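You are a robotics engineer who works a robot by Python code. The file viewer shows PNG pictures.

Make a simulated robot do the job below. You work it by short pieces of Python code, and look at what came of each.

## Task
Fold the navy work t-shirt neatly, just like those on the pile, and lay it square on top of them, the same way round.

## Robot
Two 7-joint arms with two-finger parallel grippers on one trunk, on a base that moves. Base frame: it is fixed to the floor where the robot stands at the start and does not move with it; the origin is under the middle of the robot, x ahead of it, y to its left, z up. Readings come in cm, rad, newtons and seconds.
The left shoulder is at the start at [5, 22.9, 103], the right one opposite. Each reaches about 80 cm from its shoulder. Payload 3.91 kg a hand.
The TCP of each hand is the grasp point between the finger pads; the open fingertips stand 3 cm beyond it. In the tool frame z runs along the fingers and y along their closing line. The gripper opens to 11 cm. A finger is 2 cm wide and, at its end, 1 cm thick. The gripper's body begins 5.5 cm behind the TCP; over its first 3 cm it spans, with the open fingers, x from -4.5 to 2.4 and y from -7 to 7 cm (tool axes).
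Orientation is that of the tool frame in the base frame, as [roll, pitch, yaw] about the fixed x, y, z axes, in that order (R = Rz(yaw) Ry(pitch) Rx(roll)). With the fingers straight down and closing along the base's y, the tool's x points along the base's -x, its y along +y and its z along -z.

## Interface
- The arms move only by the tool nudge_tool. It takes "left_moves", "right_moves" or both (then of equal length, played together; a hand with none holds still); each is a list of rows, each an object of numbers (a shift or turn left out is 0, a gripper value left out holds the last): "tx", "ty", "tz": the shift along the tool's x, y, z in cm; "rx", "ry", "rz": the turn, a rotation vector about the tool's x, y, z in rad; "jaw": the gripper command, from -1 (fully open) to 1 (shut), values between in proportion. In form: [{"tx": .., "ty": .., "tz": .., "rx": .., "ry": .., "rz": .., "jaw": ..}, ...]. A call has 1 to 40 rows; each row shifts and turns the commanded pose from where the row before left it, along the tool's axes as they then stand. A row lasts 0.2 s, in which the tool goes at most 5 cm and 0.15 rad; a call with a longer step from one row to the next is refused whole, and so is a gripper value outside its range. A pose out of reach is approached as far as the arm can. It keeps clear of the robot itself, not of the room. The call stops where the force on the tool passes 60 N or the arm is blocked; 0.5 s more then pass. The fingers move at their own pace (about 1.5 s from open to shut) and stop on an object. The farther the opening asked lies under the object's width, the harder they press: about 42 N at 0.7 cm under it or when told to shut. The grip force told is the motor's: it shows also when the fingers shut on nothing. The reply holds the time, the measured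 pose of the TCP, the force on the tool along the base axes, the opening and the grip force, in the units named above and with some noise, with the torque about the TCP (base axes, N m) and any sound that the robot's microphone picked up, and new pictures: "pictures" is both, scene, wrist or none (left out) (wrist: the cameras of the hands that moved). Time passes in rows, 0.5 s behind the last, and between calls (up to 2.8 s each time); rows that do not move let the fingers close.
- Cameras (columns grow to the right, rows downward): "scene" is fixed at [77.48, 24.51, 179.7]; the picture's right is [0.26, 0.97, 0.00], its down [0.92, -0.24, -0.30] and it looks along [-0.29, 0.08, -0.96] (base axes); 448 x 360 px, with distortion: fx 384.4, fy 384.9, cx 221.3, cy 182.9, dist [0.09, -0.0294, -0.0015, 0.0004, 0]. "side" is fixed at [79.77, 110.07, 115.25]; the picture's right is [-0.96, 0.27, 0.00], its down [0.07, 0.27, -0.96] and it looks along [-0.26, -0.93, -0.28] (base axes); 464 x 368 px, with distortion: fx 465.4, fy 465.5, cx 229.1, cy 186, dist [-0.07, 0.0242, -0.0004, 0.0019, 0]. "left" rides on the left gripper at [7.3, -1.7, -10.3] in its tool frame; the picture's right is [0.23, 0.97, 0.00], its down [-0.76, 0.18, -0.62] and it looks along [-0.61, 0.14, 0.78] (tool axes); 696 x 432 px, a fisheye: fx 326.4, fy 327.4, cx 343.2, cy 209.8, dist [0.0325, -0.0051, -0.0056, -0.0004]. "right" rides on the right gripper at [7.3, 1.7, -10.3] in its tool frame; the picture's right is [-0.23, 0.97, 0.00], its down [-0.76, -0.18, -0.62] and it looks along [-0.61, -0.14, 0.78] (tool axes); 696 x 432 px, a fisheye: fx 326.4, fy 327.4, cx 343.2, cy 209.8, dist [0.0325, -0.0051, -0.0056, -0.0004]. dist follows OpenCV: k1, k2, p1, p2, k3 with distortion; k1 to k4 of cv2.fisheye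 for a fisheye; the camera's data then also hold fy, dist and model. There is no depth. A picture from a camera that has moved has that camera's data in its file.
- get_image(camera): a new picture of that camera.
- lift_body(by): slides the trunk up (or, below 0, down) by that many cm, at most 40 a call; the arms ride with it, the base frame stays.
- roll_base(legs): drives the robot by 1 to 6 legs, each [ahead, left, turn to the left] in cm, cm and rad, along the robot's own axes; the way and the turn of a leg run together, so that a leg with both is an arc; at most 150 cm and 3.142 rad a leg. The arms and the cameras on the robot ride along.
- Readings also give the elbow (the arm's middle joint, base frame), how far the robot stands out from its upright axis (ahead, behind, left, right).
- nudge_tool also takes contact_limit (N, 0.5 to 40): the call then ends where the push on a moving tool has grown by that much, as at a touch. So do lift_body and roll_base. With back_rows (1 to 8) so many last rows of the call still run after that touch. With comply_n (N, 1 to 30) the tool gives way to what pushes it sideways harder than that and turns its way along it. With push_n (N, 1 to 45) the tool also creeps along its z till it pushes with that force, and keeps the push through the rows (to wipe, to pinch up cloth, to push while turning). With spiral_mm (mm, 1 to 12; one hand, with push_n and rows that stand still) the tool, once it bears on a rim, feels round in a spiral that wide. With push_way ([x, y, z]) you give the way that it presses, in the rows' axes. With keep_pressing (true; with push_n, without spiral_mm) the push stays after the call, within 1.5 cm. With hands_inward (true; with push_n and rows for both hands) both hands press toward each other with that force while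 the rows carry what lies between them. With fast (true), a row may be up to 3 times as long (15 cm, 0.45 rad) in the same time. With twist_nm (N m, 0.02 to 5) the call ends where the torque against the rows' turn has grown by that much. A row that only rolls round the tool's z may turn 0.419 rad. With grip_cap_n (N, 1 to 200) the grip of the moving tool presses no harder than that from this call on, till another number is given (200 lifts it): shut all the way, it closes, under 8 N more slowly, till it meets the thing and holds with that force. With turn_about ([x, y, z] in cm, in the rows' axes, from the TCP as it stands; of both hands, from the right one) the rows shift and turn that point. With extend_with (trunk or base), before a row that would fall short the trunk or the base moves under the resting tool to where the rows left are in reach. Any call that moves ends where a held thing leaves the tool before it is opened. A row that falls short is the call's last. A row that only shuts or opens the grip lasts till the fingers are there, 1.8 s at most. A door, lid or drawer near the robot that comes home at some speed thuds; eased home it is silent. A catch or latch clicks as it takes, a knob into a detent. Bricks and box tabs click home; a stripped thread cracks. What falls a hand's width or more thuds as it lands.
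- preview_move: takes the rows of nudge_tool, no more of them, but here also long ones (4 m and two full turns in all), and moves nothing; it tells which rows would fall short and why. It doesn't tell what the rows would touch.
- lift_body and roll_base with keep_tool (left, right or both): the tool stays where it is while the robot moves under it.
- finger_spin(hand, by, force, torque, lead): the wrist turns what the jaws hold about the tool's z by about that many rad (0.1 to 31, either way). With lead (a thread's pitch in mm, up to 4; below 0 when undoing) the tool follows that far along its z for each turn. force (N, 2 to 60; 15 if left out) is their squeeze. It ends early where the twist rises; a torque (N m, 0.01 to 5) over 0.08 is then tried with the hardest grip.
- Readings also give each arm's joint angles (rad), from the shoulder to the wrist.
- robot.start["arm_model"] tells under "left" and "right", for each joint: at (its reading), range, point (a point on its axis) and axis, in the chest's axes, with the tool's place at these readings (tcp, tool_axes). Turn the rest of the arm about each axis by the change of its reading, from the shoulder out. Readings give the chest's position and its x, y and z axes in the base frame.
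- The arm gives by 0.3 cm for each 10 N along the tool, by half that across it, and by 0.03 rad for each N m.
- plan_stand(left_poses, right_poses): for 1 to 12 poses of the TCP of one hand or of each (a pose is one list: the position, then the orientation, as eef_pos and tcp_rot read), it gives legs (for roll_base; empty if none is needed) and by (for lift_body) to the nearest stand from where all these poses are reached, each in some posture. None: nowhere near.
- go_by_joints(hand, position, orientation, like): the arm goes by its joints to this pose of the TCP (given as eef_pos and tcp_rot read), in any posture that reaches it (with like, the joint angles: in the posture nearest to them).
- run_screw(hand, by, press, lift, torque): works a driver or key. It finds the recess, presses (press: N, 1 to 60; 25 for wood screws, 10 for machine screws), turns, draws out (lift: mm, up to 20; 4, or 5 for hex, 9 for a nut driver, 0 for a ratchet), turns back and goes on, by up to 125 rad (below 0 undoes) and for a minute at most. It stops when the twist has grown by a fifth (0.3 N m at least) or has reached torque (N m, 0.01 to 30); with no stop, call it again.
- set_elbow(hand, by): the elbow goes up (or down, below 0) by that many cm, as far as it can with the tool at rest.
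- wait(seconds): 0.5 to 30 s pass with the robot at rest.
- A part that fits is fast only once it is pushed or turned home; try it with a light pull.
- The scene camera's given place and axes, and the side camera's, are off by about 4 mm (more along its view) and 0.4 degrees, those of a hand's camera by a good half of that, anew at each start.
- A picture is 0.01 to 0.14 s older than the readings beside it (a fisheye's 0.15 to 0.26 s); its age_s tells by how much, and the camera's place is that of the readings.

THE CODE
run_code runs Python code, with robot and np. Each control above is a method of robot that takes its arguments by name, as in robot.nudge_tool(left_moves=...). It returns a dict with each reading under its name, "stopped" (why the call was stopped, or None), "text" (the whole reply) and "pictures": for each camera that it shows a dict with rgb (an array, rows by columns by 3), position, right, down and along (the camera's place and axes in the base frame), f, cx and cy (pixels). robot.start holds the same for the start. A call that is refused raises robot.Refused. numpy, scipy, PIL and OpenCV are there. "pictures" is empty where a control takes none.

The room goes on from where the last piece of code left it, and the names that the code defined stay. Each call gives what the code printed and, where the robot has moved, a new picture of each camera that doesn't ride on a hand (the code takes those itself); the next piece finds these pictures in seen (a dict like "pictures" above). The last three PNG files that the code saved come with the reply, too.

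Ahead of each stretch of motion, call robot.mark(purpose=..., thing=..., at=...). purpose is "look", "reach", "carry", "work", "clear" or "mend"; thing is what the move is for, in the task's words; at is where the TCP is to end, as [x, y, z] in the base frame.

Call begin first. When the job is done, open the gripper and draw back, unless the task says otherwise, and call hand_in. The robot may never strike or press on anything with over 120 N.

Request:
begin()

```text
The code runs in /workdir/runs/start0.
clock: 0.0
left_eef_pos: [35.36, 46.25, 110.1]
left_tcp_rot: [3.14, 0.005, -3.138]
left_force: [0.0, 0.0, 0.0]
left_ft_torque: [0.0, 0.0, 0.0]
left_width: 11.0
left_grasp_force: 0.0
left_joint angles: [-0.003, 2.108, 0.337, 1.557, 2.126, -1.859, 0.168]
left_elbow: [6.89, 49.21, 119.4]
right_eef_pos: [41.68, 0.74, 112.92]
right_tcp_rot: [-3.138, -0.002, -3.139]
right_force: [0.0, 0.0, 0.0]
right_ft_torque: [0.0, 0.0, 0.0]
right_width: 11.0
right_grasp_force: 0.1
right_joint angles: [2.082, 0.106, -1.321, 1.213, -1.161, 2.007, -1.88]
right_elbow: [31.8, -24.31, 118.59]
trunk travel left (down, up): [-25.0, 25.3]
robot x, y, heading: [-0.47, -0.12, 0.001]
stands out: [46.0, 30.0, 56.0, 31.0]
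chest position: [-0.02, -0.02, 102.99]
chest axes: [[1.0, 0.0, 0.0], [0.0, 1.0, 0.0], [0.0, 0.0, 1.0]]
at 0 s; pictures: scene, side
```

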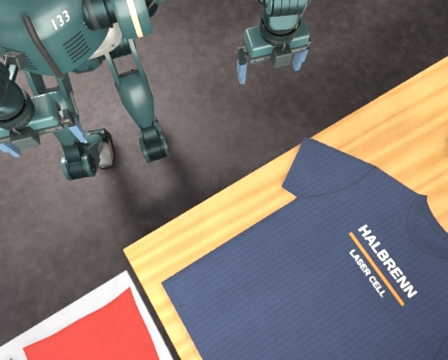

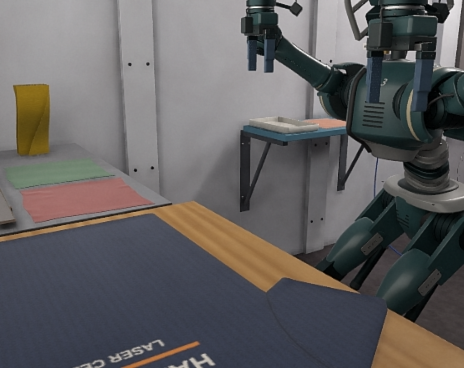

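```python
from PIL import Image
import json
print(robot.start.keys())
for k,v in robot.start.items():
    if k not in ('pictures',): print(k, v)
ims={}
for c in ['scene','side','left','right']:
    r=robot.get_image(camera=c)
    p=r['pictures'][c]
    ims[c]=p
    print(c,{k:v for k,v in p.items() if k!='rgb'})
    im=Image.fromarray(p['rgb']); im=im.resize((im.width*2,im.height*2),Image.LANCZOS); im.save(c+'.png')
```

```text
dict_keys(['stopped', 'text', 'clock', 'left_eef_pos', 'left_tcp_rot', 'left_force', 'left_ft_torque', 'left_width', 'left_grasp_force', 'left_joint angles', 'left_elbow', 'right_eef_pos', 'right_tcp_rot', 'right_force', 'right_ft_torque', 'right_width', 'right_grasp_force', 'right_joint angles', 'right_elbow', 'trunk travel left (down, up)', 'robot x, y, heading', 'stands out', 'chest position', 'chest axes', 'pictures', 'arm_model'])
stopped None
text clock: 0.0
left_eef_pos: [35.36, 46.25, 110.1]
left_tcp_rot: [3.14, 0.005, -3.138]
left_force: [0.0, 0.0, 0.0]
left_ft_torque: [0.0, 0.0, 0.0]
left_width: 11.0
left_grasp_force: 0.0
left_joint angles: [-0.003, 2.108, 0.337, 1.557, 2.126, -1.859, 0.168]
left_elbow: [6.89, 49.21, 119.4]
right_eef_pos: [41.68, 0.74, 112.92]
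right_tcp_rot: [-3.138, -0.002, -3.139]
right_force: [0.0, 0.0, 0.0]
right_ft_torque: [0.0, 0.0, 0.0]
right_width: 11.0
right_grasp_force: 0.1
right_joint angles: [2.082, 0.106, -1.321, 1.213, -1.161, 2.007, -1.88]
right_elbow: [31.8, -24.31, 118.59]
trunk travel left (down, up): [-25.0, 25.3]
robot x, y, heading: [-0.47, -0.12, 0.001]
stands out: [46.0, 30.0, 56.0, 31.0]
chest position: [-0.02, -0.02, 102.99]
chest axes: [[1.0, 0.0, 0.0], [0.0, 1.0, 0.0], [0.0, 0.0, 1.0]]
clock 0.0
left_eef_pos [35.36, 46.25, 110.1]
left_tcp_rot [3.14, 0.005, -3.138]
left_force [0.0, 0.0, 0.0]
left_ft_torque [0.0, 0.0, 0.0]
left_width 11.0
left_grasp_force 0.0
left_joint angles [-0.003, 2.108, 0.337, 1.557, 2.126, -1.859, 0.168]
left_elbow [6.89, 49.21, 119.4]
right_eef_pos [41.68, 0.74, 112.92]
right_tcp_rot [-3.138, -0.002, -3.139]
right_force [0.0, 0.0, 0.0]
right_ft_torque [0.0, 0.0, 0.0]
right_width 11.0
right_grasp_force 0.1
right_joint angles [2.082, 0.106, -1.321, 1.213, -1.161, 2.007, -1.88]
right_elbow [31.8, -24.31, 118.59]
trunk travel left (down, up) [-25.0, 25.3]
robot x, y, heading [-0.47, -0.12, 0.001]
stands out [46.0, 30.0, 56.0, 31.0]
chest position [-0.02, -0.02, 102.99]
chest axes [[1.0, 0.0, 0.0], [0.0, 1.0, 0.0], [0.0, 0.0, 1.0]]
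arm_model {'left': {'at': [-0.00279, 2.10766, 0.33685, 1.55701, 2.12616, -1.8579, 0.16703], 'range': [[-1.15192, 2.96706], [-0.40143, 2.56563], [-2.56563, 2.56563], [0.03491, 2.51327], [-2.86234, 2.86234], [-2.00713, 2.00713], [-3.00197, 3.00197]], 'point': [[5.0, 16.46, 0.0], [5.0, 22.9, 0.0], [5.01, 30.89, 4.76], [6.93, 49.2, 16.42], [15.98, 49.41, 20.2], [35.25, 46.21, 26.09], [35.28, 46.22, 20.59]], 'axis': [[0.0, -1.0, 0.0], [1.0, 0.0, -0.0028], [-0.0014, -0.8593, -0.5114], [0.3283, 0.4827, -0.8119], [-0.9445, 0.1572, -0.2885], [-0.1633, -0.9866, -0.0031], [-0.0059, -0.0021, 1.0]], 'slides': [False, False, False, False, False, False, False], 'tcp': [35.36, 46.25, 7.09], 'tool_axes': [[-1.0, -0.0029, -0.0059], [-0.0029, 1.0, 0.0021], [0.0059, 0.0021, -1.0]]}, 'right': {'at': [2.08218, 0.10612, -1.32104, 1.21283, -1.16029, 2.008, -1.88007], 'range': [[-1.15192, 2.96706], [-0.40143, 2.56563], [-2.56563, 2.56563], [0.03491, 2.51327], [-2.86234, 2.86234], [-2.00713, 2.00713], [-3.00197, 3.00197]], 'point': [[5.0, -16.46, 0.0], [5.0, -22.9, 0.0], [13.06, -23.89, 4.53], [31.82, -24.26, 15.61], [36.1, -16.82, 20.37], [41.7, 0.83, 28.92], [41.7, 0.81, 23.42]], 'axis': [[0.0, -1.0, 0.0], [0.4893, 0.0, -0.8721], [0.8672, -0.1059, 0.4866], [-0.497, -0.2457, 0.8323], [0.2745, 0.8653, 0.4194], [-0.9532, 0.3025, -0.0003], [-0.0011, -0.0043, -1.0]], 'slides': [False, False, False, False, False, False, False], 'tcp': [41.68, 0.75, 9.92], 'tool_axes': [[-1.0, -0.002, 0.0011], [-0.0021, 1.0, -0.0043], [-0.0011, -0.0043, -1.0]]}}
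scene {'position': array([ 77.48,  24.51, 179.7 ]), 'right': array([0.255 , 0.9669, 0.    ]), 'down': array([ 0.9237, -0.2436, -0.2958]), 'along': array([-0.286 ,  0.0754, -0.9552]), 'f': 384.4, 'cx': 221.3, 'cy': 182.9, 'fy': 384.9, 'dist': array([ 0.09  , -0.0294, -0.0015,  0.0004,  0.    ]), 'model': 'radial', 'age_s': 0.11}
side {'position': array([ 79.77, 110.07, 115.25]), 'right': array([-0.9638,  0.2667,  0.    ]), 'down': array([ 0.0744,  0.2689, -0.9603]), 'along': array([-0.2561, -0.9255, -0.279 ]), 'f': 465.4, 'cx': 229.1, 'cy': 186.0, 'fy': 465.5, 'dist': array([-0.07  ,  0.0242, -0.0004,  0.0019,  0.    ]), 'model': 'radial', 'age_s': 0.109}
left {'position': array([ 28.13,  44.62, 120.36]), 'right': array([-2.300e-01,  9.732e-01, -1.000e-04]), 'down': array([0.7566, 0.1788, 0.6289]), 'along': array([ 0.6121,  0.1445, -0.7775]), 'f': 326.4, 'cx': 343.2, 'cy': 209.8, 'fy': 327.4, 'dist': array([ 0.0325, -0.0051, -0.0056, -0.0004]), 'model': 'fisheye', 'age_s': 0.171}
right {'position': array([ 34.32,   2.5 , 123.22]), 'right': array([ 0.2252,  0.9743, -0.0047]), 'down': array([ 0.7617, -0.173 ,  0.6244]), 'along': array([ 0.6076, -0.1442, -0.7811]), 'f': 326.4, 'cx': 343.2, 'cy': 209.8, 'fy': 327.4, 'dist': array([ 0.0325, -0.0051, -0.0056, -0.0004]), 'model': 'fisheye', 'age_s': 0.225}
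at 0 s; pictures: side.png, left.png, right.png
```

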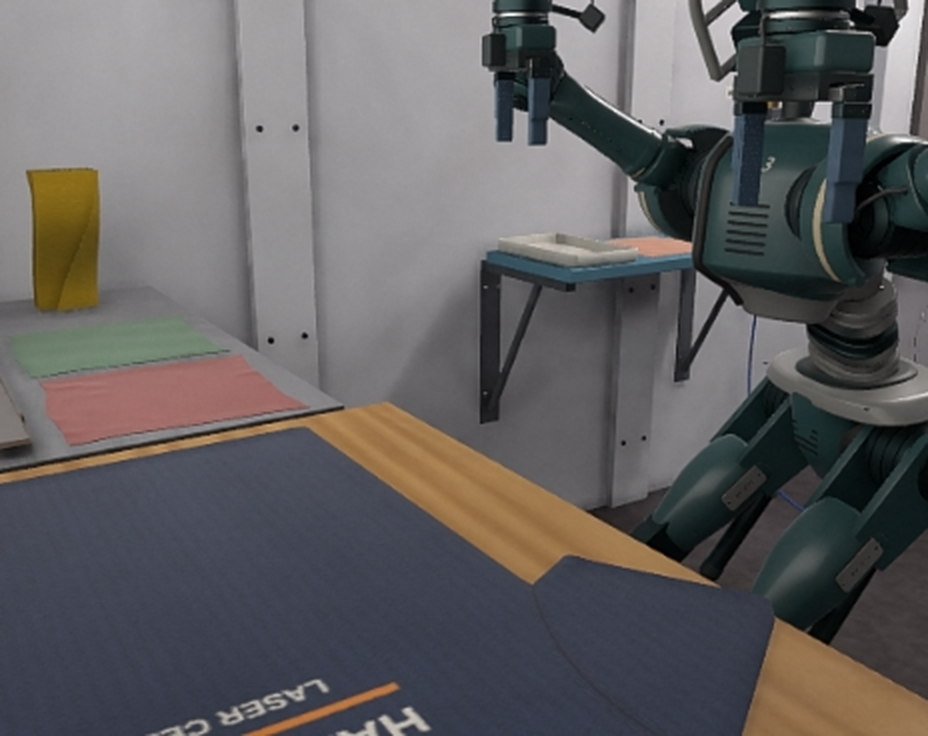

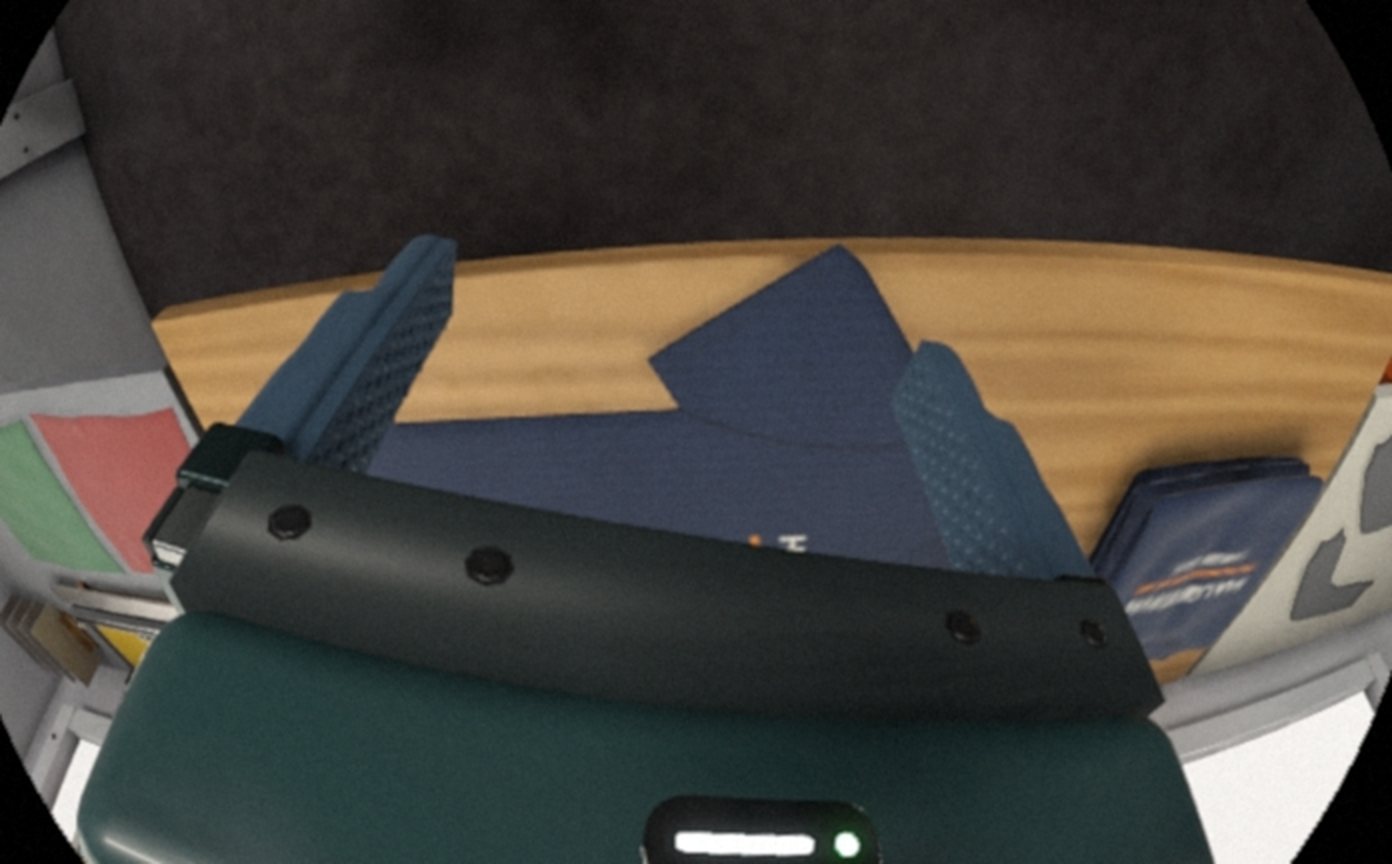

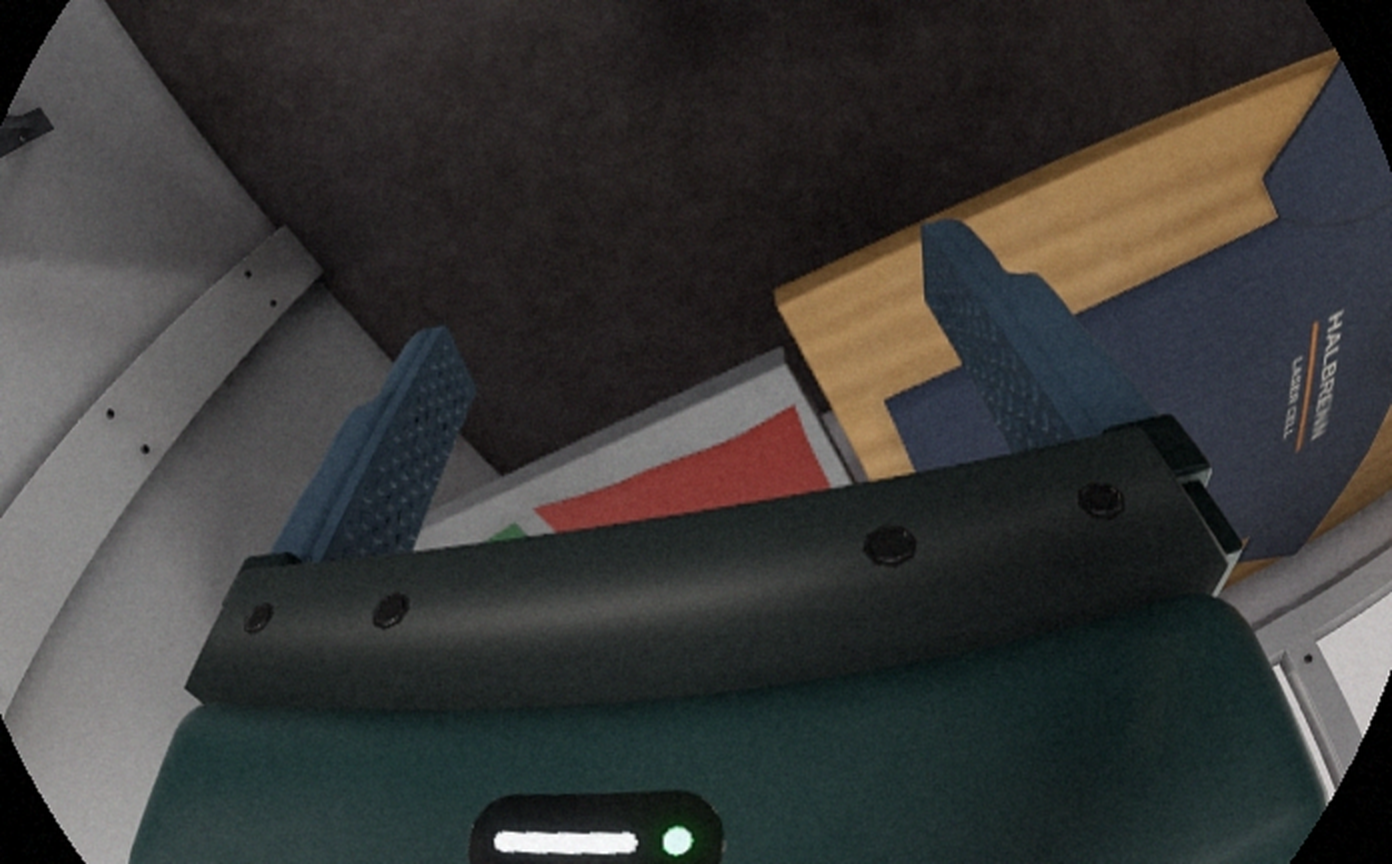

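```python
import cv2
from scipy.spatial.transform import Rotation as Rot
def Kof(p): return np.array([[p['f'],0,p['cx']],[0,p.get('fy',p['f']),p['cy']],[0,0,1.]])
def Rof(p): return np.array([p['right'],p['down'],p['along']],float)
def ray(p,uv):
    uv=np.array(uv,float).reshape(-1,1,2)
    if p['model']=='fisheye':
        x=(uv[:,0,0]-p['cx'])/p['f']; y=(uv[:,0,1]-p['cy'])/p['fy']
        td=np.hypot(x,y); th=td.copy(); k=p['dist']
        for _ in range(20):
            f=th*(1+k[0]*th**2+k[1]*th**4+k[2]*th**6+k[3]*th**8)-td
            df=1+3*k[0]*th**2+5*k[1]*th**4+7*k[2]*th**6+9*k[3]*th**8
            th-=f/df
        s=np.sin(th)/np.maximum(td,1e-9)
        d=np.c_[x*s,y*s,np.cos(th)]
    else:
        n=cv2.undistortPoints(uv,Kof(p),np.array(p['dist'],float)).reshape(-1,2)
        d=np.c_[n,np.ones(len(n))]
    d=d@Rof(p); return d/np.linalg.norm(d,axis=1,keepdims=True)
def proj(p,P):
    P=np.array(P,float).reshape(-1,3)
    c=(P-p['position'])@Rof(p).T
    k=p['dist']
    if p['model']=='fisheye':
        r=np.hypot(c[:,0],c[:,1]); th=np.arctan2(r,c[:,2])
        td=th*(1+k[0]*th**2+k[1]*th**4+k[2]*th**6+k[3]*th**8)
        s=td/np.maximum(r,1e-9)
        u=c[:,0]*s*p['f']+p['cx']; v=c[:,1]*s*p['fy']+p['cy']
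        bad=th>1.35
    else:
        x=c[:,0]/c[:,2]; y=c[:,1]/c[:,2]; r2=x*x+y*y
        g=1+k[0]*r2+k[1]*r2*r2+k[4]*r2**3
        xd=x*g+2*k[2]*x*y+k[3]*(r2+2*x*x); yd=y*g+k[2]*(r2+2*y*y)+2*k[3]*x*y
        u=xd*p['f']+p['cx']; v=yd*p['fy']+p['cy']
        bad=(c[:,2]<=0)|(r2>1.2)
    u[bad]=-1e4; v[bad]=-1e4
    return np.c_[u,v]
def onz(p,uv,z):
    d=ray(p,uv); t=(z-p['position'][2])/d[:,2]
    return p['position']+d*t[:,None]
def tri(obs):
    A=np.zeros((3,3)); b=np.zeros(3)
    for p,uv in obs:
        d=ray(p,uv)[0]; M=np.eye(3)-np.outer(d,d); A+=M; b+=M@p['position']
    X=np.linalg.solve(A,b)
    return X,[np.round(proj(p,X)[0]-np.array(uv),1) for p,uv in obs]
for n,o in dict(tc=[('scene',(123.3,249)),('side',(194,201)),('left',(76,160)),('right',(388,152))],
  hem=[('scene',(162,283)),('side',(154,214)),('right',(442,200))],
  sl1=[('scene',(282,186.5)),('side',(283.5,277.5)),('left',(324.5,180)),('right',(631,90))],
  pit=[('scene',(298,197)),('side',(266.5,292)),('left',(339,204)),('right',(639,108))],
  sl2=[('scene',(306,138)),('side',(386,300)),('left',(420,122))]).items():
    print(n,tri([(ims[c],uv) for c,uv in o]), tri([(ims[c],uv) for c,uv in o[:2]])[0])
im=Image.fromarray(ims['scene']['rgb']); im.resize((im.width*3,im.height*3),Image.LANCZOS).save('scene.png')
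```

```text
tc (array([58.95027156,  3.76361586, 80.17031296]), [array([0.9, 2.1]), array([ 1.2, -0.4]), array([-1.3, -3.5]), array([1.6, 2.2])]) [58.78473807  3.57406974 80.06596746]
hem (array([69.47449681, 11.35290095, 80.27041532]), [array([-0.1,  1.4]), array([1.7, 0.1]), array([0.2, 0.5])]) [69.5145031  11.42097373 80.36925176]
sl1 (array([53.53102468, 47.76674886, 80.78063406]), [array([0.5, 1.9]), array([ 0. , -1.2]), array([-0.6, -5.8]), array([2.5, 1.8])]) [53.22573051 47.74801007 80.59127285]
pit (array([57.37723058, 50.95353247, 80.56379507]), [array([0.3, 2.1]), array([ 1.1, -1.9]), array([ 0.5, -5.8]), array([1.9, 2.7])]) [57.15433393 51.00532881 80.35221156]
sl2 (array([41.85765075, 58.4125525 , 80.91825091]), [array([0.9, 1.7]), array([-0.5, -2.4]), array([ 1.5, -3.6])]) [41.41301932 58.35947727 80.51238248]
at 0 s; pictures: scene.png
```

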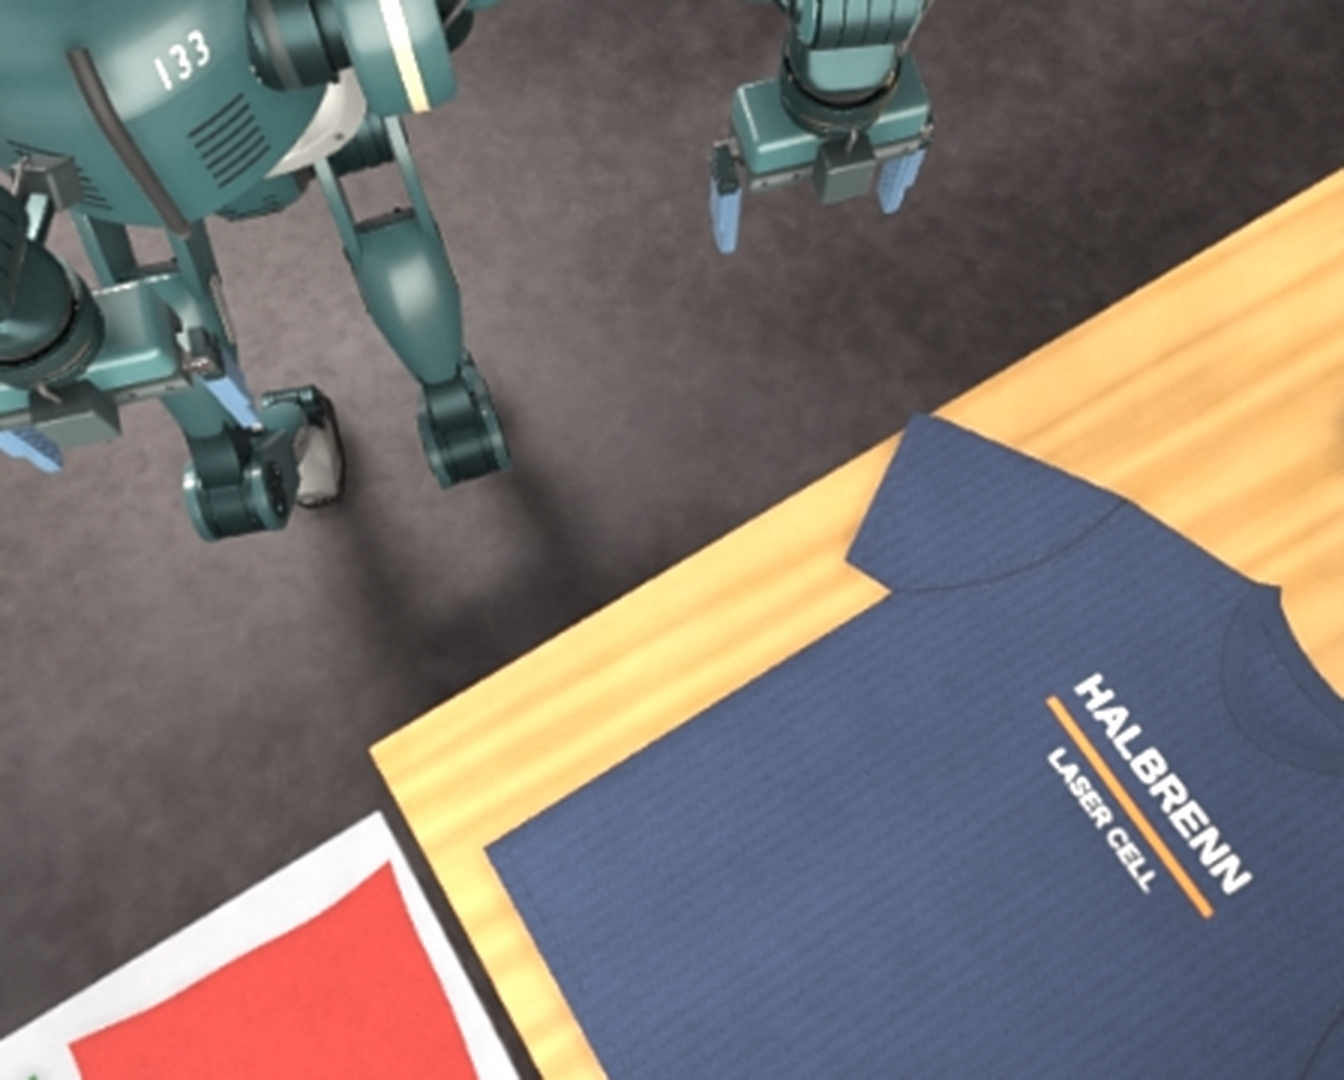

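```python
from PIL import ImageDraw
ZT=80.1
e=onz(ims['scene'],[(123.3,249.3),(447,56.5)],ZT); print(e)
d=e[1]-e[0]; d/=np.linalg.norm(d)
TH=np.arctan2(d[1],d[0])-np.pi/2; print(TH,np.degrees(TH))
O=e[0].copy(); O[2]=0
EU=np.array([np.cos(TH),np.sin(TH),0]); EV=np.array([-np.sin(TH),np.cos(TH),0]); EZ=np.array([0,0,1.])
def W(u,v,z): return O+u*EU+v*EV+z*EZ
def T(P):
    P=np.array(P,float)-O
    return np.stack([P@EU,P@EV,P@EZ],-1)
def ortho(p,z,ur=(-10,100),vr=(-20,150),s=7,grid=10,name=None,gam=1.0):
    # picture: up = +u, left = +v (as the robot sees it)
    us=np.arange(ur[1],ur[0],-1/s); vs=np.arange(vr[1],vr[0],-1/s)
    U,V=np.meshgrid(us,vs,indexing='ij')
    P=O+U[...,None]*EU+V[...,None]*EV+z*EZ
    uv=proj(p,P.reshape(-1,3)).reshape(*U.shape,2).astype(np.float32)
    out=cv2.remap(p['rgb'],uv[...,0],uv[...,1],cv2.INTER_CUBIC)
    if gam!=1: out=(255*(out/255.)**gam).astype(np.uint8)
    im=Image.fromarray(out); dr=ImageDraw.Draw(im,'RGBA')
    if grid:
        for u in np.arange(np.ceil(ur[0]/grid)*grid,ur[1],grid):
            y=(ur[1]-u)*s; dr.line([(0,y),(im.width,y)],fill=(255,255,0,60)); dr.text((2,y),'%d'%u,fill=(255,255,0))
        for v in np.arange(np.ceil(vr[0]/grid)*grid,vr[1],grid):
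            x=(vr[1]-v)*s; dr.line([(x,0),(x,im.height)],fill=(255,255,0,60)); dr.text((x+2,2),'%d'%v,fill=(255,255,0))
    if name: im.save(name)
    return im
ortho(ims['scene'],ZT,name='a.png'); ortho(ims['left'],ZT,name='b.png'); ortho(ims['right'],ZT,name='c.png')
print(T([0,0,0]))
```

```text
[[ 58.44528051   3.61075683  80.1       ]
 [ 27.29980165 105.6040928   80.1       ]]
0.29637406141215084 16.980982876067316
[-56.95170524  13.61586019   0.        ]
at 0 s; pictures: a.png, b.png, c.png
```

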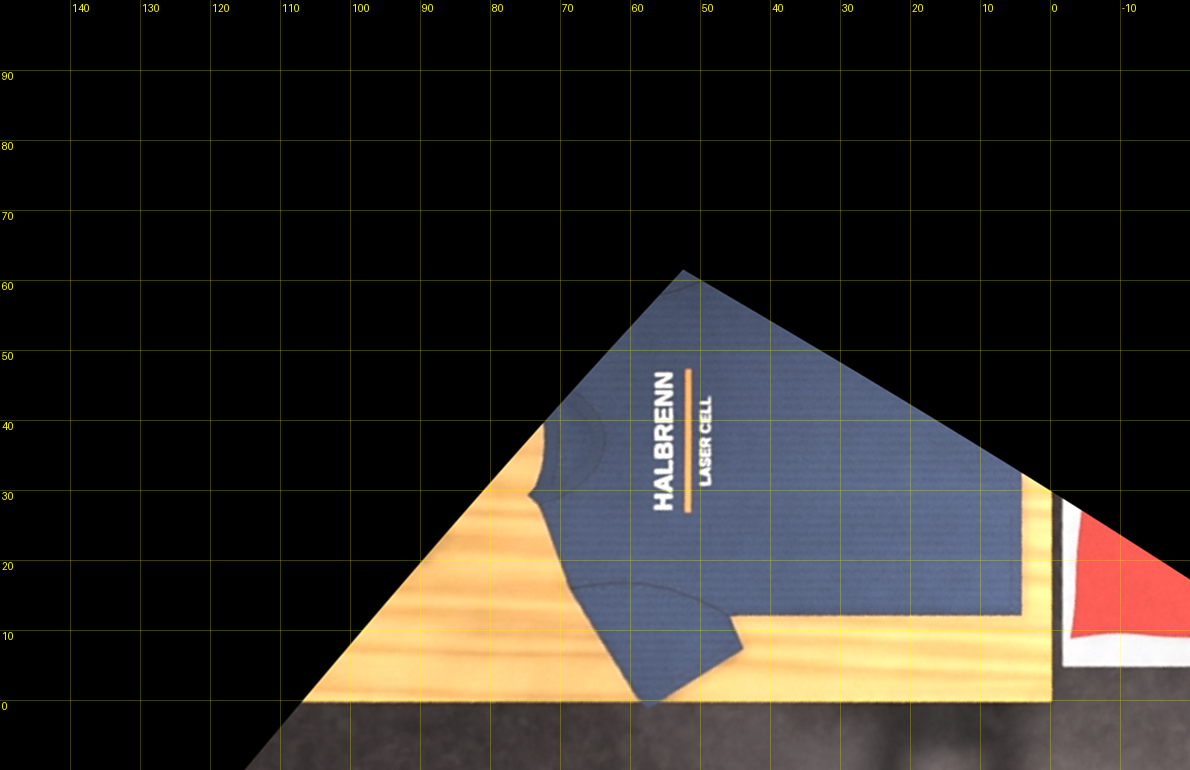

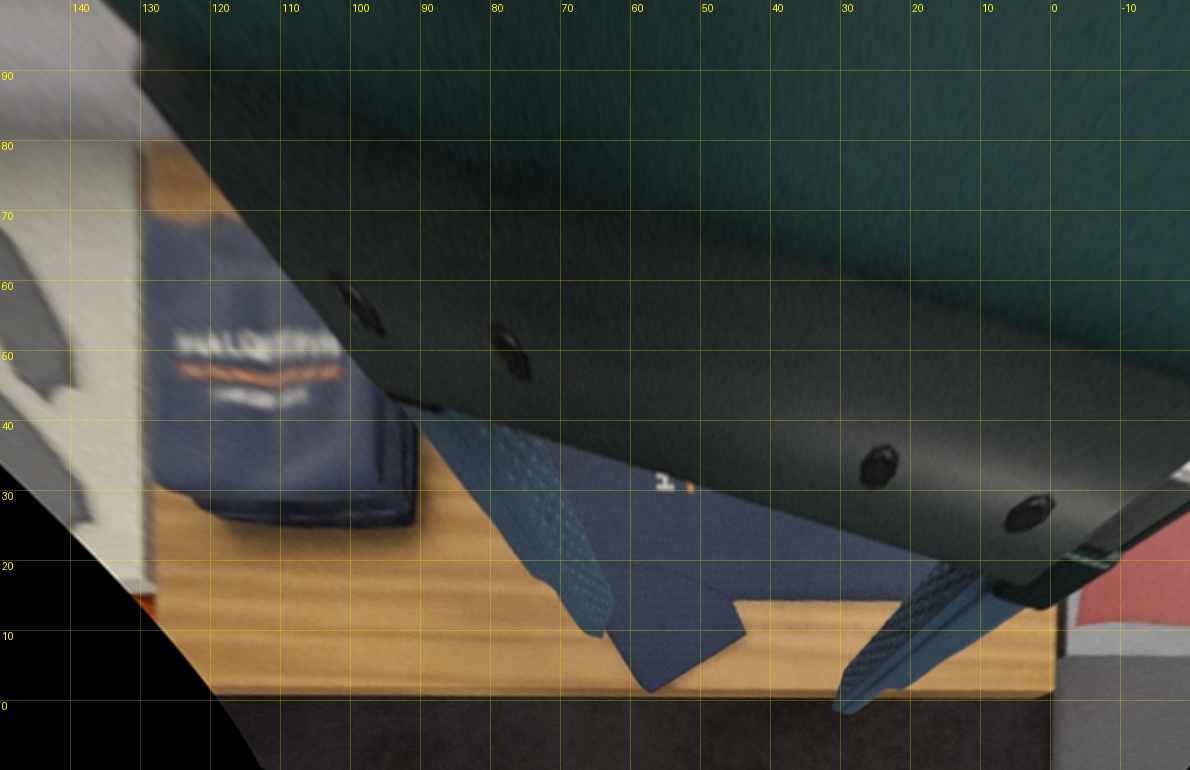

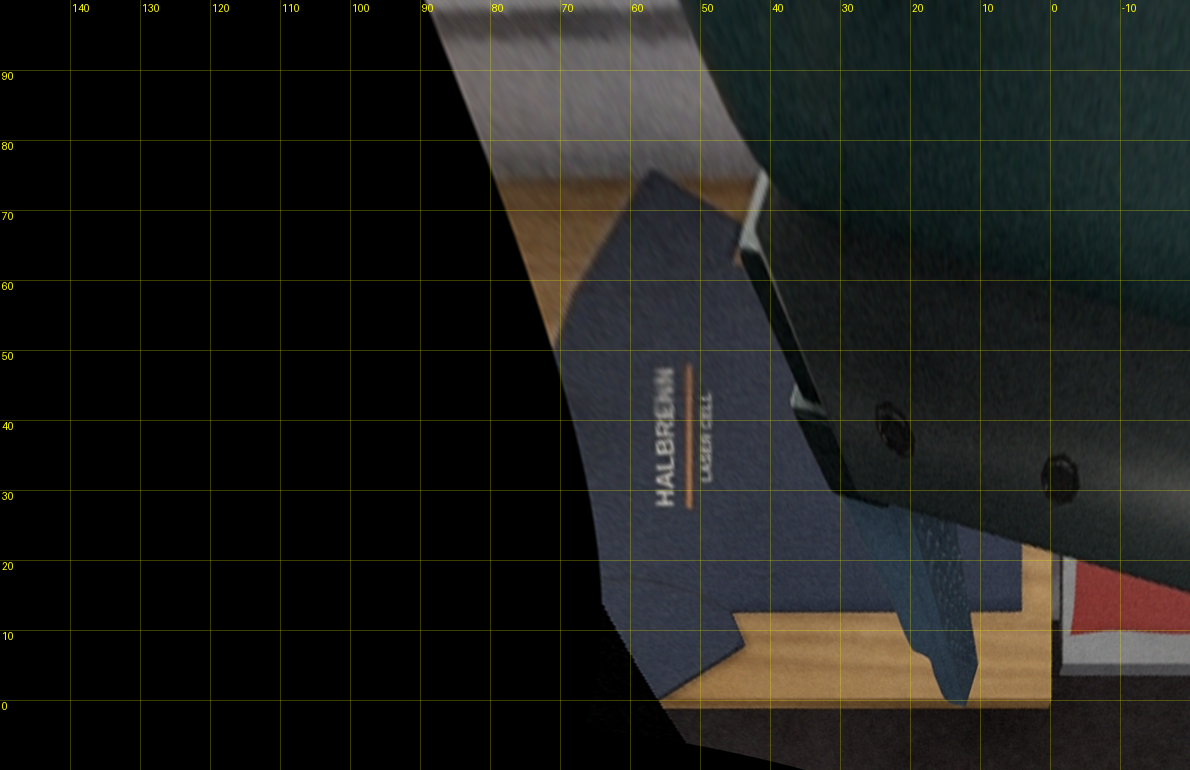

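```python
def grab(c,n=6):
    acc=None
    for i in range(n):
        p=robot.get_image(camera=c)['pictures'][c]
        acc=p['rgb'].astype(float) if acc is None else acc+p['rgb']
    p=dict(p); p['f32']=acc/n; p['rgb']=np.clip(acc/n+.5,0,255).astype(np.uint8); return p
def crop(p,box,s,name,gam=1.0,gain=1.0):
    a=p.get('f32',p['rgb']).astype(np.float32)[box[1]:box[3],box[0]:box[2]]
    a=cv2.resize(a,None,fx=s,fy=s,interpolation=cv2.INTER_CUBIC)
    a=255*np.clip(a*gain/255,0,1)**gam
    Image.fromarray(a.astype(np.uint8)).save(name)
L0=grab('left',12); S0=grab('scene',8); D0=grab('side',8); R0=grab('right',8)
crop(L0,(520,200,696,370),6,'a.png',0.7,1.3)
crop(S0,(330,160,448,300),7,'b.png',0.9,1.3)
crop(D0,(232,130,464,368),4,'c.png',0.7,1.3)
```

```text
at 0 s; pictures: a.png, b.png, c.png
```

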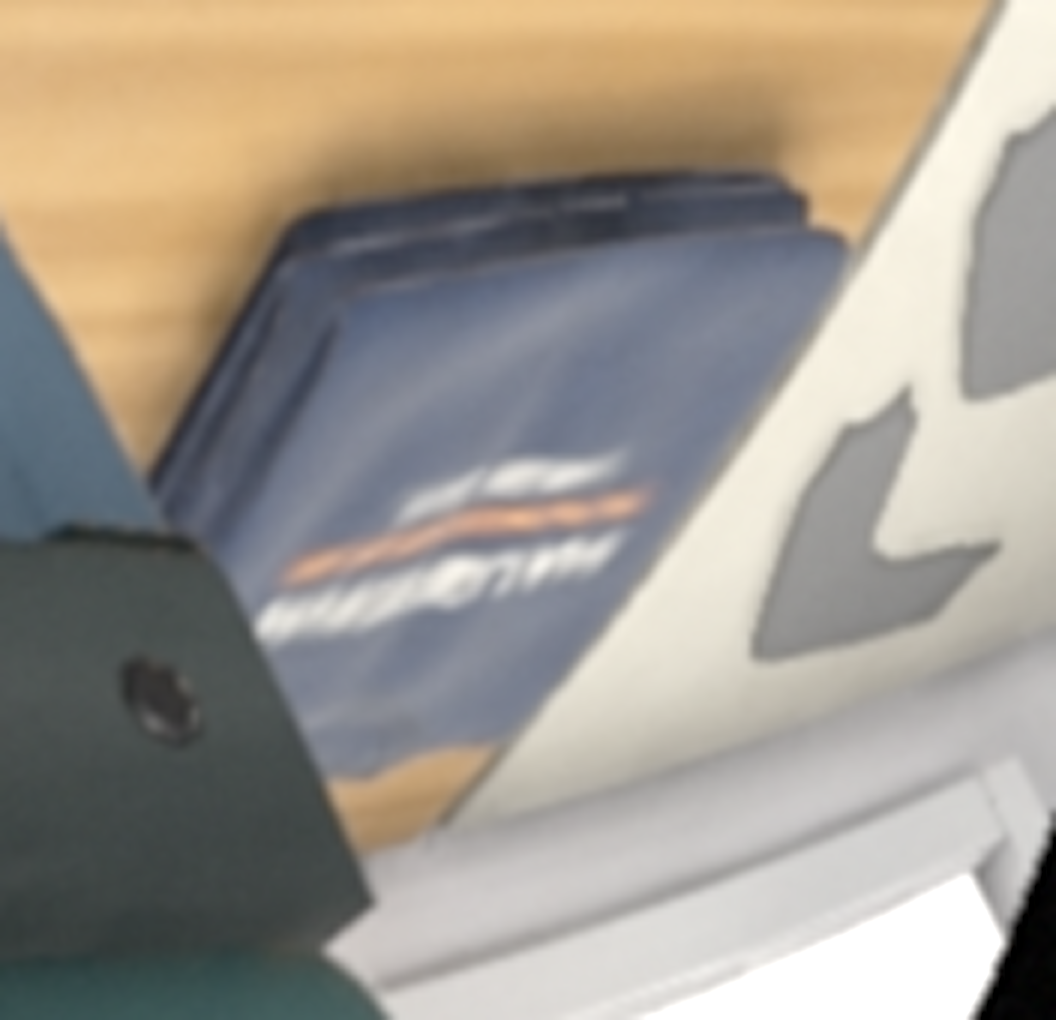

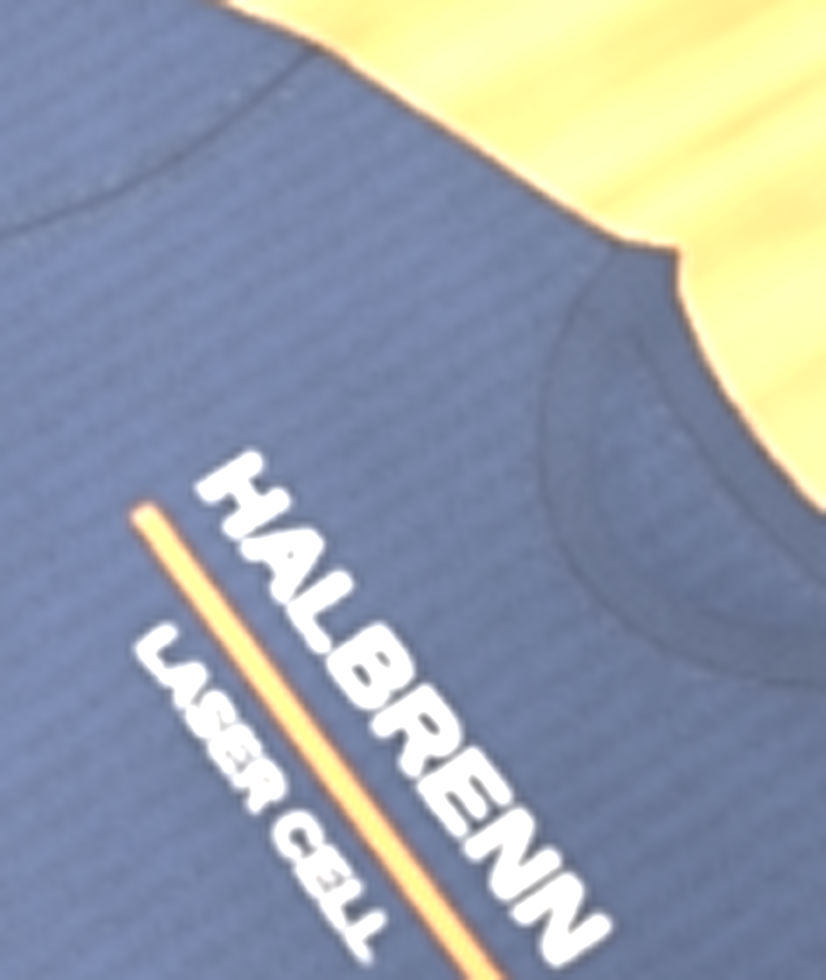

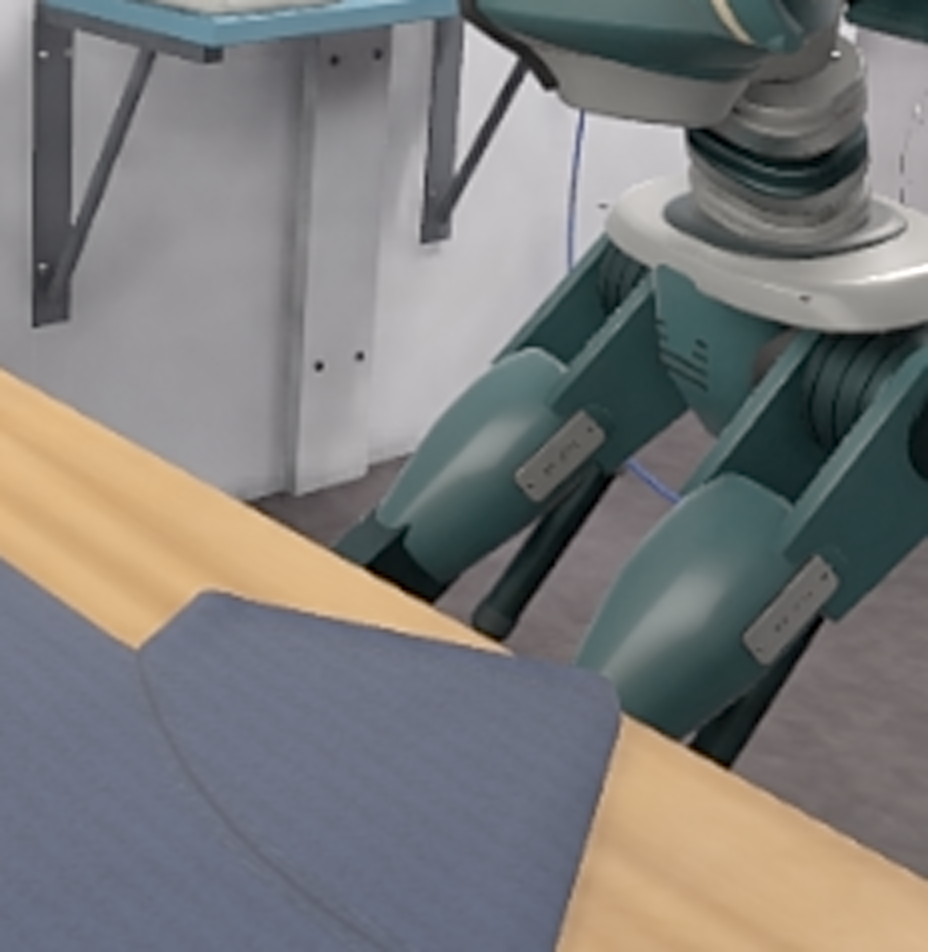

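```python
crop(R0,(330,0,696,260),3.5,'a.png',0.55,1.6)
crop(L0,(0,0,696,260),2,'b.png',0.55,1.6)
for z in (35,40,45): print('knee',z,onz(S0,[(157,160),(81,179)],z).round(1))
st=robot.start
def RT(rpy): return Rot.from_euler('xyz',rpy).as_matrix()
for h,p in (('left',L0),('right',R0)):
    R=RT(st[h+'_tcp_rot']); P=np.array(st[h+'_eef_pos'])
    pts=np.array([[x,y,3] for y in (-6.5,-5.5,5.5,6.5) for x in (-1,1)])
    print(h,np.c_[pts,proj(p,P+pts@R.T)].round(1))
# chest front
print(tri([(S0,(61,76)),(D0,(368,151))]))
```

```text
knee 35 [[ 18.3  13.5  35. ]
 [ 18.7 -16.7  35. ]]
knee 40 [[ 20.4  13.9  40. ]
 [ 20.7 -15.3  40. ]]
knee 45 [[ 22.4  14.2  45. ]
 [ 22.7 -13.9  45. ]]
left [[ -1.   -6.5   3.  205.3 148.1]
 [  1.   -6.5   3.  205.7 109.9]
 [ -1.   -5.5   3.  224.7 151.4]
 [  1.   -5.5   3.  226.5 113.1]
 [ -1.    5.5   3.  441.2 193.6]
 [  1.    5.5   3.  456.8 161.2]
 [ -1.    6.5   3.  457.9 197.3]
 [  1.    6.5   3.  474.1 165.8]]
right [[ -1.   -6.5   3.  228.  200.6]
 [  1.   -6.5   3.  211.9 169.6]
 [ -1.   -5.5   3.  244.5 197. ]
 [  1.   -5.5   3.  229.  165.1]
 [ -1.    5.5   3.  459.4 155.2]
 [  1.    5.5   3.  457.5 117.3]
 [ -1.    6.5   3.  478.8 151.9]
 [  1.    6.5   3.  478.2 114. ]]
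(array([ 9.50121556, -1.78044824, 88.26746997]), [array([ 0.2, -3.2]), array([-2.8,  1.3])])
at 0 s; pictures: a.png, b.png
```

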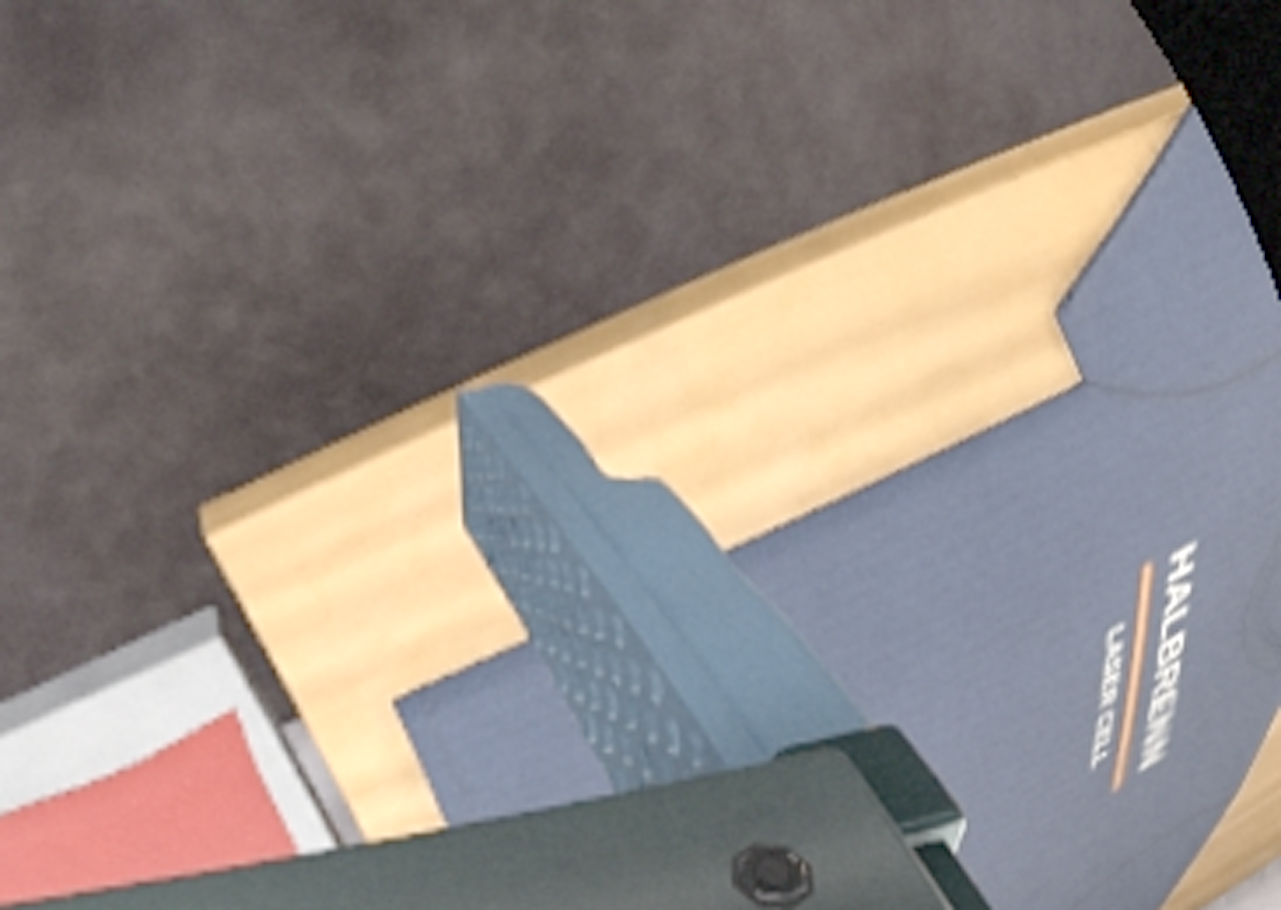

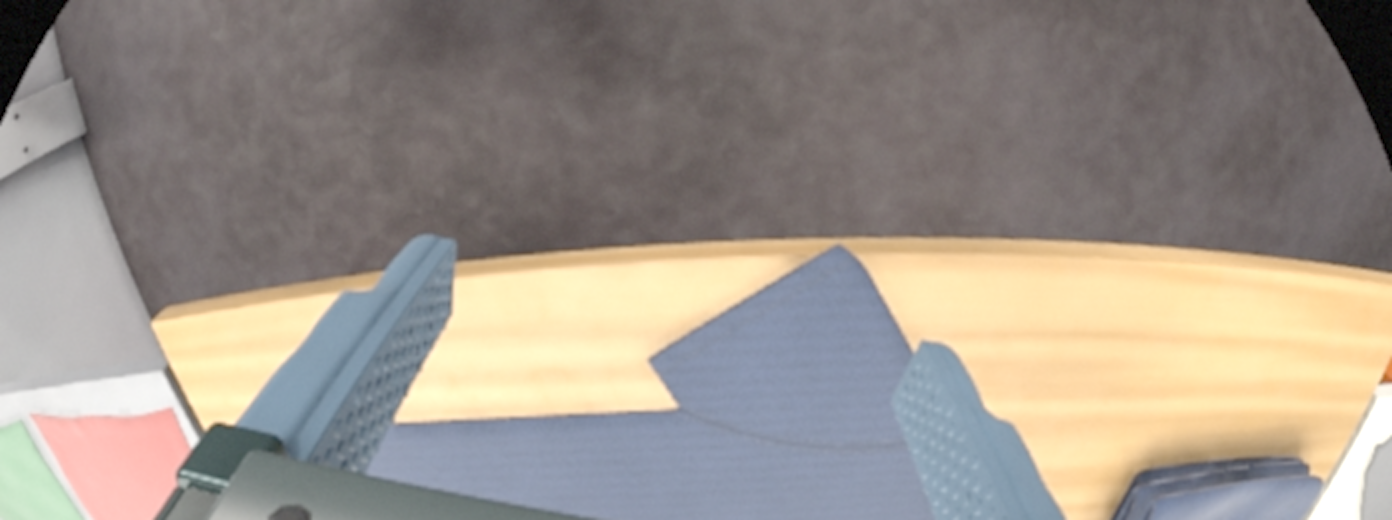

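```python
def ony(p,uv,y):
    d=ray(p,uv); t=(y-p['position'][1])/d[:,1]; return p['position']+d*t[:,None]
print('hip plate R front',ony(D0,[(384,186)],-12).round(1),ony(D0,[(384,186)],-6).round(1))
print('chest',ony(D0,[(346,118)],-8).round(1),ony(D0,[(346,118)],-3).round(1),'chest bottom',ony(D0,[(373,155)],-3).round(1))
print('waist',ony(D0,[(405,168)],-2).round(1))
print('thigh R',ony(D0,[(356,220),(340,240),(326,258)],-12).round(1))
print('thigh L',ony(D0,[(408,252),(388,275),(377,295)],12).round(1))
AM=st['arm_model']
def fk(h,q):
    m=AM[h]; R=np.eye(3); t=np.zeros(3); pts=[]; axs=[]
    for i in range(7):
        a=np.array(m['axis'][i]); a=a/np.linalg.norm(a); p=np.array(m['point'][i])
        pts.append(R@p+t); axs.append(R@a)
        Ri=Rot.from_rotvec(a*(q[i]-m['at'][i])).as_matrix()
        t=R@(p-Ri@p)+t; R=R@Ri
    return R@np.array(m['tcp'])+t, R@Rot.from_matrix(np.array(m['tool_axes']).T).as_matrix(), np.array(pts), np.array(axs)
def ik(h,P,R,q0,it=80):
    q=np.array(q0,float); lo,hi=np.array(AM[h]['range']).T
    for _ in range(it):
        p,r,pts,axs=fk(h,q)
        e=np.r_[(P-p)/30,Rot.from_matrix(R@r.T).as_rotvec()]
        if np.linalg.norm(e)<1e-4: break
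        J=np.r_[np.cross(axs,p-pts).T/30,axs.T]
        for k in range(3):
            dq=J.T@np.linalg.solve(J@J.T+1e-3*np.eye(6),e)
            bad=((q>=hi-1e-6)&(dq>0))|((q<=lo+1e-6)&(dq<0))
            if not bad.any(): break
            J[:,bad]=0
        q=np.clip(q+dq*min(1,.3/np.abs(dq).max()),lo,hi)
    p,r,pts,_=fk(h,q)
    return q,np.linalg.norm(P-p),np.linalg.norm(Rot.from_matrix(R@r.T).as_rotvec()),pts[3]
MT=np.array([EU,EV,EZ]).T   # table axes -> base axes
def ori(xdeg,lean=0,ldir=0):
    # fingers down, tool x toward xdeg (table frame); fingers lean by `lean` deg toward heading ldir
    a=np.radians(xdeg); x=np.array([np.cos(a),np.sin(a),0]); z=np.array([0,0,-1.]); R=np.array([x,np.cross(z,x),z]).T
    b=np.radians(ldir); d=np.array([np.cos(b),np.sin(b),0])
    return Rot.from_rotvec(np.cross(z,d)*np.radians(lean)).as_matrix()@R
def test(h,keys,base,q0,n=8):
    q=np.array(q0); bu,bv,bz,bh=base; Rb=Rot.from_euler('z',bh,degrees=True).as_matrix()
    from scipy.spatial.transform import Slerp
    for i,(P,R) in enumerate(keys):
        P0,R0_=keys[max(i-1,0)]
        for s in np.linspace(0,1,n)[1:]:
            Pi=np.array(P0)*(1-s)+np.array(P)*s; Ri=Rot.from_rotvec(s*Rot.from_matrix(R@R0_.T).as_rotvec()).as_matrix()@R0_
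            q,ep,er,el=ik(h,Rb.T@(Pi-[bu,bv,bz]),Rb.T@Ri,q)
        print(h,np.round(P,1),'err %.1f %.2f'%(ep,er),q.round(2),'elbow z %.0f'%(el[2]+bz))
    return q
for h,v,xs in (('left',67,(90,270)),('right',7,(90,270))):
  for xd in xs:
    print(h,xd)
    test(h,[(T(st[h+'_eef_pos'])*0+[-15+st[h+'_eef_pos'][0],37+st[h+'_eef_pos'][1],st[h+'_eef_pos'][2]],ori(180)),([23,v,83],ori(xd)),([15,v,112],ori(xd)),([5,v,136],ori(xd,30,0)),([28,v,112],ori(xd,10,0)),([50,v,84],ori(xd,5,0))],(-15,37,103,0),AM[h]['at'])
```

```text
hip plate R front [[ -4.7 -12.   74.5]] [[-0.6 -6.  76.5]]
chest [[12.7 -8.  97.1]] [[15.5 -3.  97.9]] chest bottom [[ 6.1 -3.  87. ]]
waist [[-4.3 -2.  82.8]]
thigh R [[  4.4 -12.   64. ]
 [  9.5 -12.   57.8]
 [ 14.  -12.   52.1]]
thigh L [[ 2.3 12.  63.1]
 [ 7.8 12.  57. ]
 [10.6 12.  51.3]]
left 90
left [ 20.4  83.2 110.1] err 0.0 0.00 [-0.01  2.11  0.34  1.55  2.13 -1.86  0.16] elbow z 119
left [23 67 83] err 0.0 0.00 [-0.73  2.15  0.5   2.1   1.81 -1.1  -0.75] elbow z 115
left [ 15  67 112] err 0.0 0.00 [-0.07  2.16  0.74  1.92  2.38 -1.85 -0.84] elbow z 121
left [  5  67 136] err 0.0 0.00 [ 0.41  2.54  0.65  1.34  2.53 -2.01 -1.17] elbow z 128
left [ 28  67 112] err 0.0 0.00 [-0.21  2.49  0.49  1.62  2.4  -1.47 -1.15] elbow z 127
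left [50 67 84] err 4.3 0.08 [-1.15  2.57  0.75  1.13  2.13 -1.08 -1.25] elbow z 113
left 270
left [ 20.4  83.2 110.1] err 0.0 0.00 [-0.01  2.11  0.34  1.55  2.13 -1.86  0.16] elbow z 119
left [23 67 83] err 0.0 0.00 [-0.58  2.42  0.21  2.1   2.04 -0.83  2.27] elbow z 122
left [ 15  67 112] err 0.0 0.00 [ 0.15  2.42  0.35  1.92  2.54 -1.66  2.06] elbow z 127
left [  5  67 136] err 0.0 0.00 [ 0.43  2.57  0.6   1.34  2.56 -1.99  1.95] elbow z 128
left [ 28  67 112] err 0.0 0.00 [-0.19  2.51  0.45  1.62  2.43 -1.45  1.97] elbow z 128
left [50 67 84] err 4.3 0.08 [-1.15  2.57  0.75  1.13  2.13 -1.08  1.89] elbow z 113
right 90
right [ 26.7  37.7 112.9] err 0.0 0.00 [ 2.08  0.11 -1.32  1.22 -1.16  2.   -1.88] elbow z 119
right [23  7 83] err 0.0 0.00 [ 1.65  1.24 -1.7   2.1  -1.57  1.51 -0.71] elbow z 104
right [ 15   7 112] err 0.0 0.00 [ 2.73  1.1  -1.96  1.92 -0.85  2.01 -0.69] elbow z 117
right [  5   7 136] err 7.1 0.18 [ 2.97  0.92 -1.6   1.59 -0.95  2.01 -0.71] elbow z 123
right [ 28   7 112] err 0.0 0.00 [ 2.6   0.9  -2.08  1.62 -1.06  1.75 -0.94] elbow z 120
right [50  7 84] err 0.0 0.00 [ 1.75  0.41 -2.13  0.69 -1.1   1.31 -1.38] elbow z 107
right 270
right [ 26.7  37.7 112.9] err 0.0 0.00 [ 2.08  0.11 -1.32  1.22 -1.16  2.   -1.88] elbow z 119
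right [23  7 83] err 8.4 0.31 [ 2.25  0.84 -2.57  2.44 -1.9   1.05 -3.  ] elbow z 115
right [ 15   7 112] err 11.0 0.21 [ 2.03  0.99 -1.03  2.21 -0.76  2.01 -3.  ] elbow z 112
right [  5   7 136] err 15.0 0.36 [ 2.77  0.88 -1.14  1.9  -0.73  2.01 -3.  ] elbow z 123
right [ 28   7 112] err 14.4 0.38 [ 1.94  0.86 -1.1   2.1  -1.2   2.01 -3.  ] elbow z 112
right [50  7 84] err 10.7 0.57 [ 2.04  0.54 -2.57  1.71 -2.03  0.66 -3.  ] elbow z 114
at 0 s; pictures: none, as the robot has not moved
```

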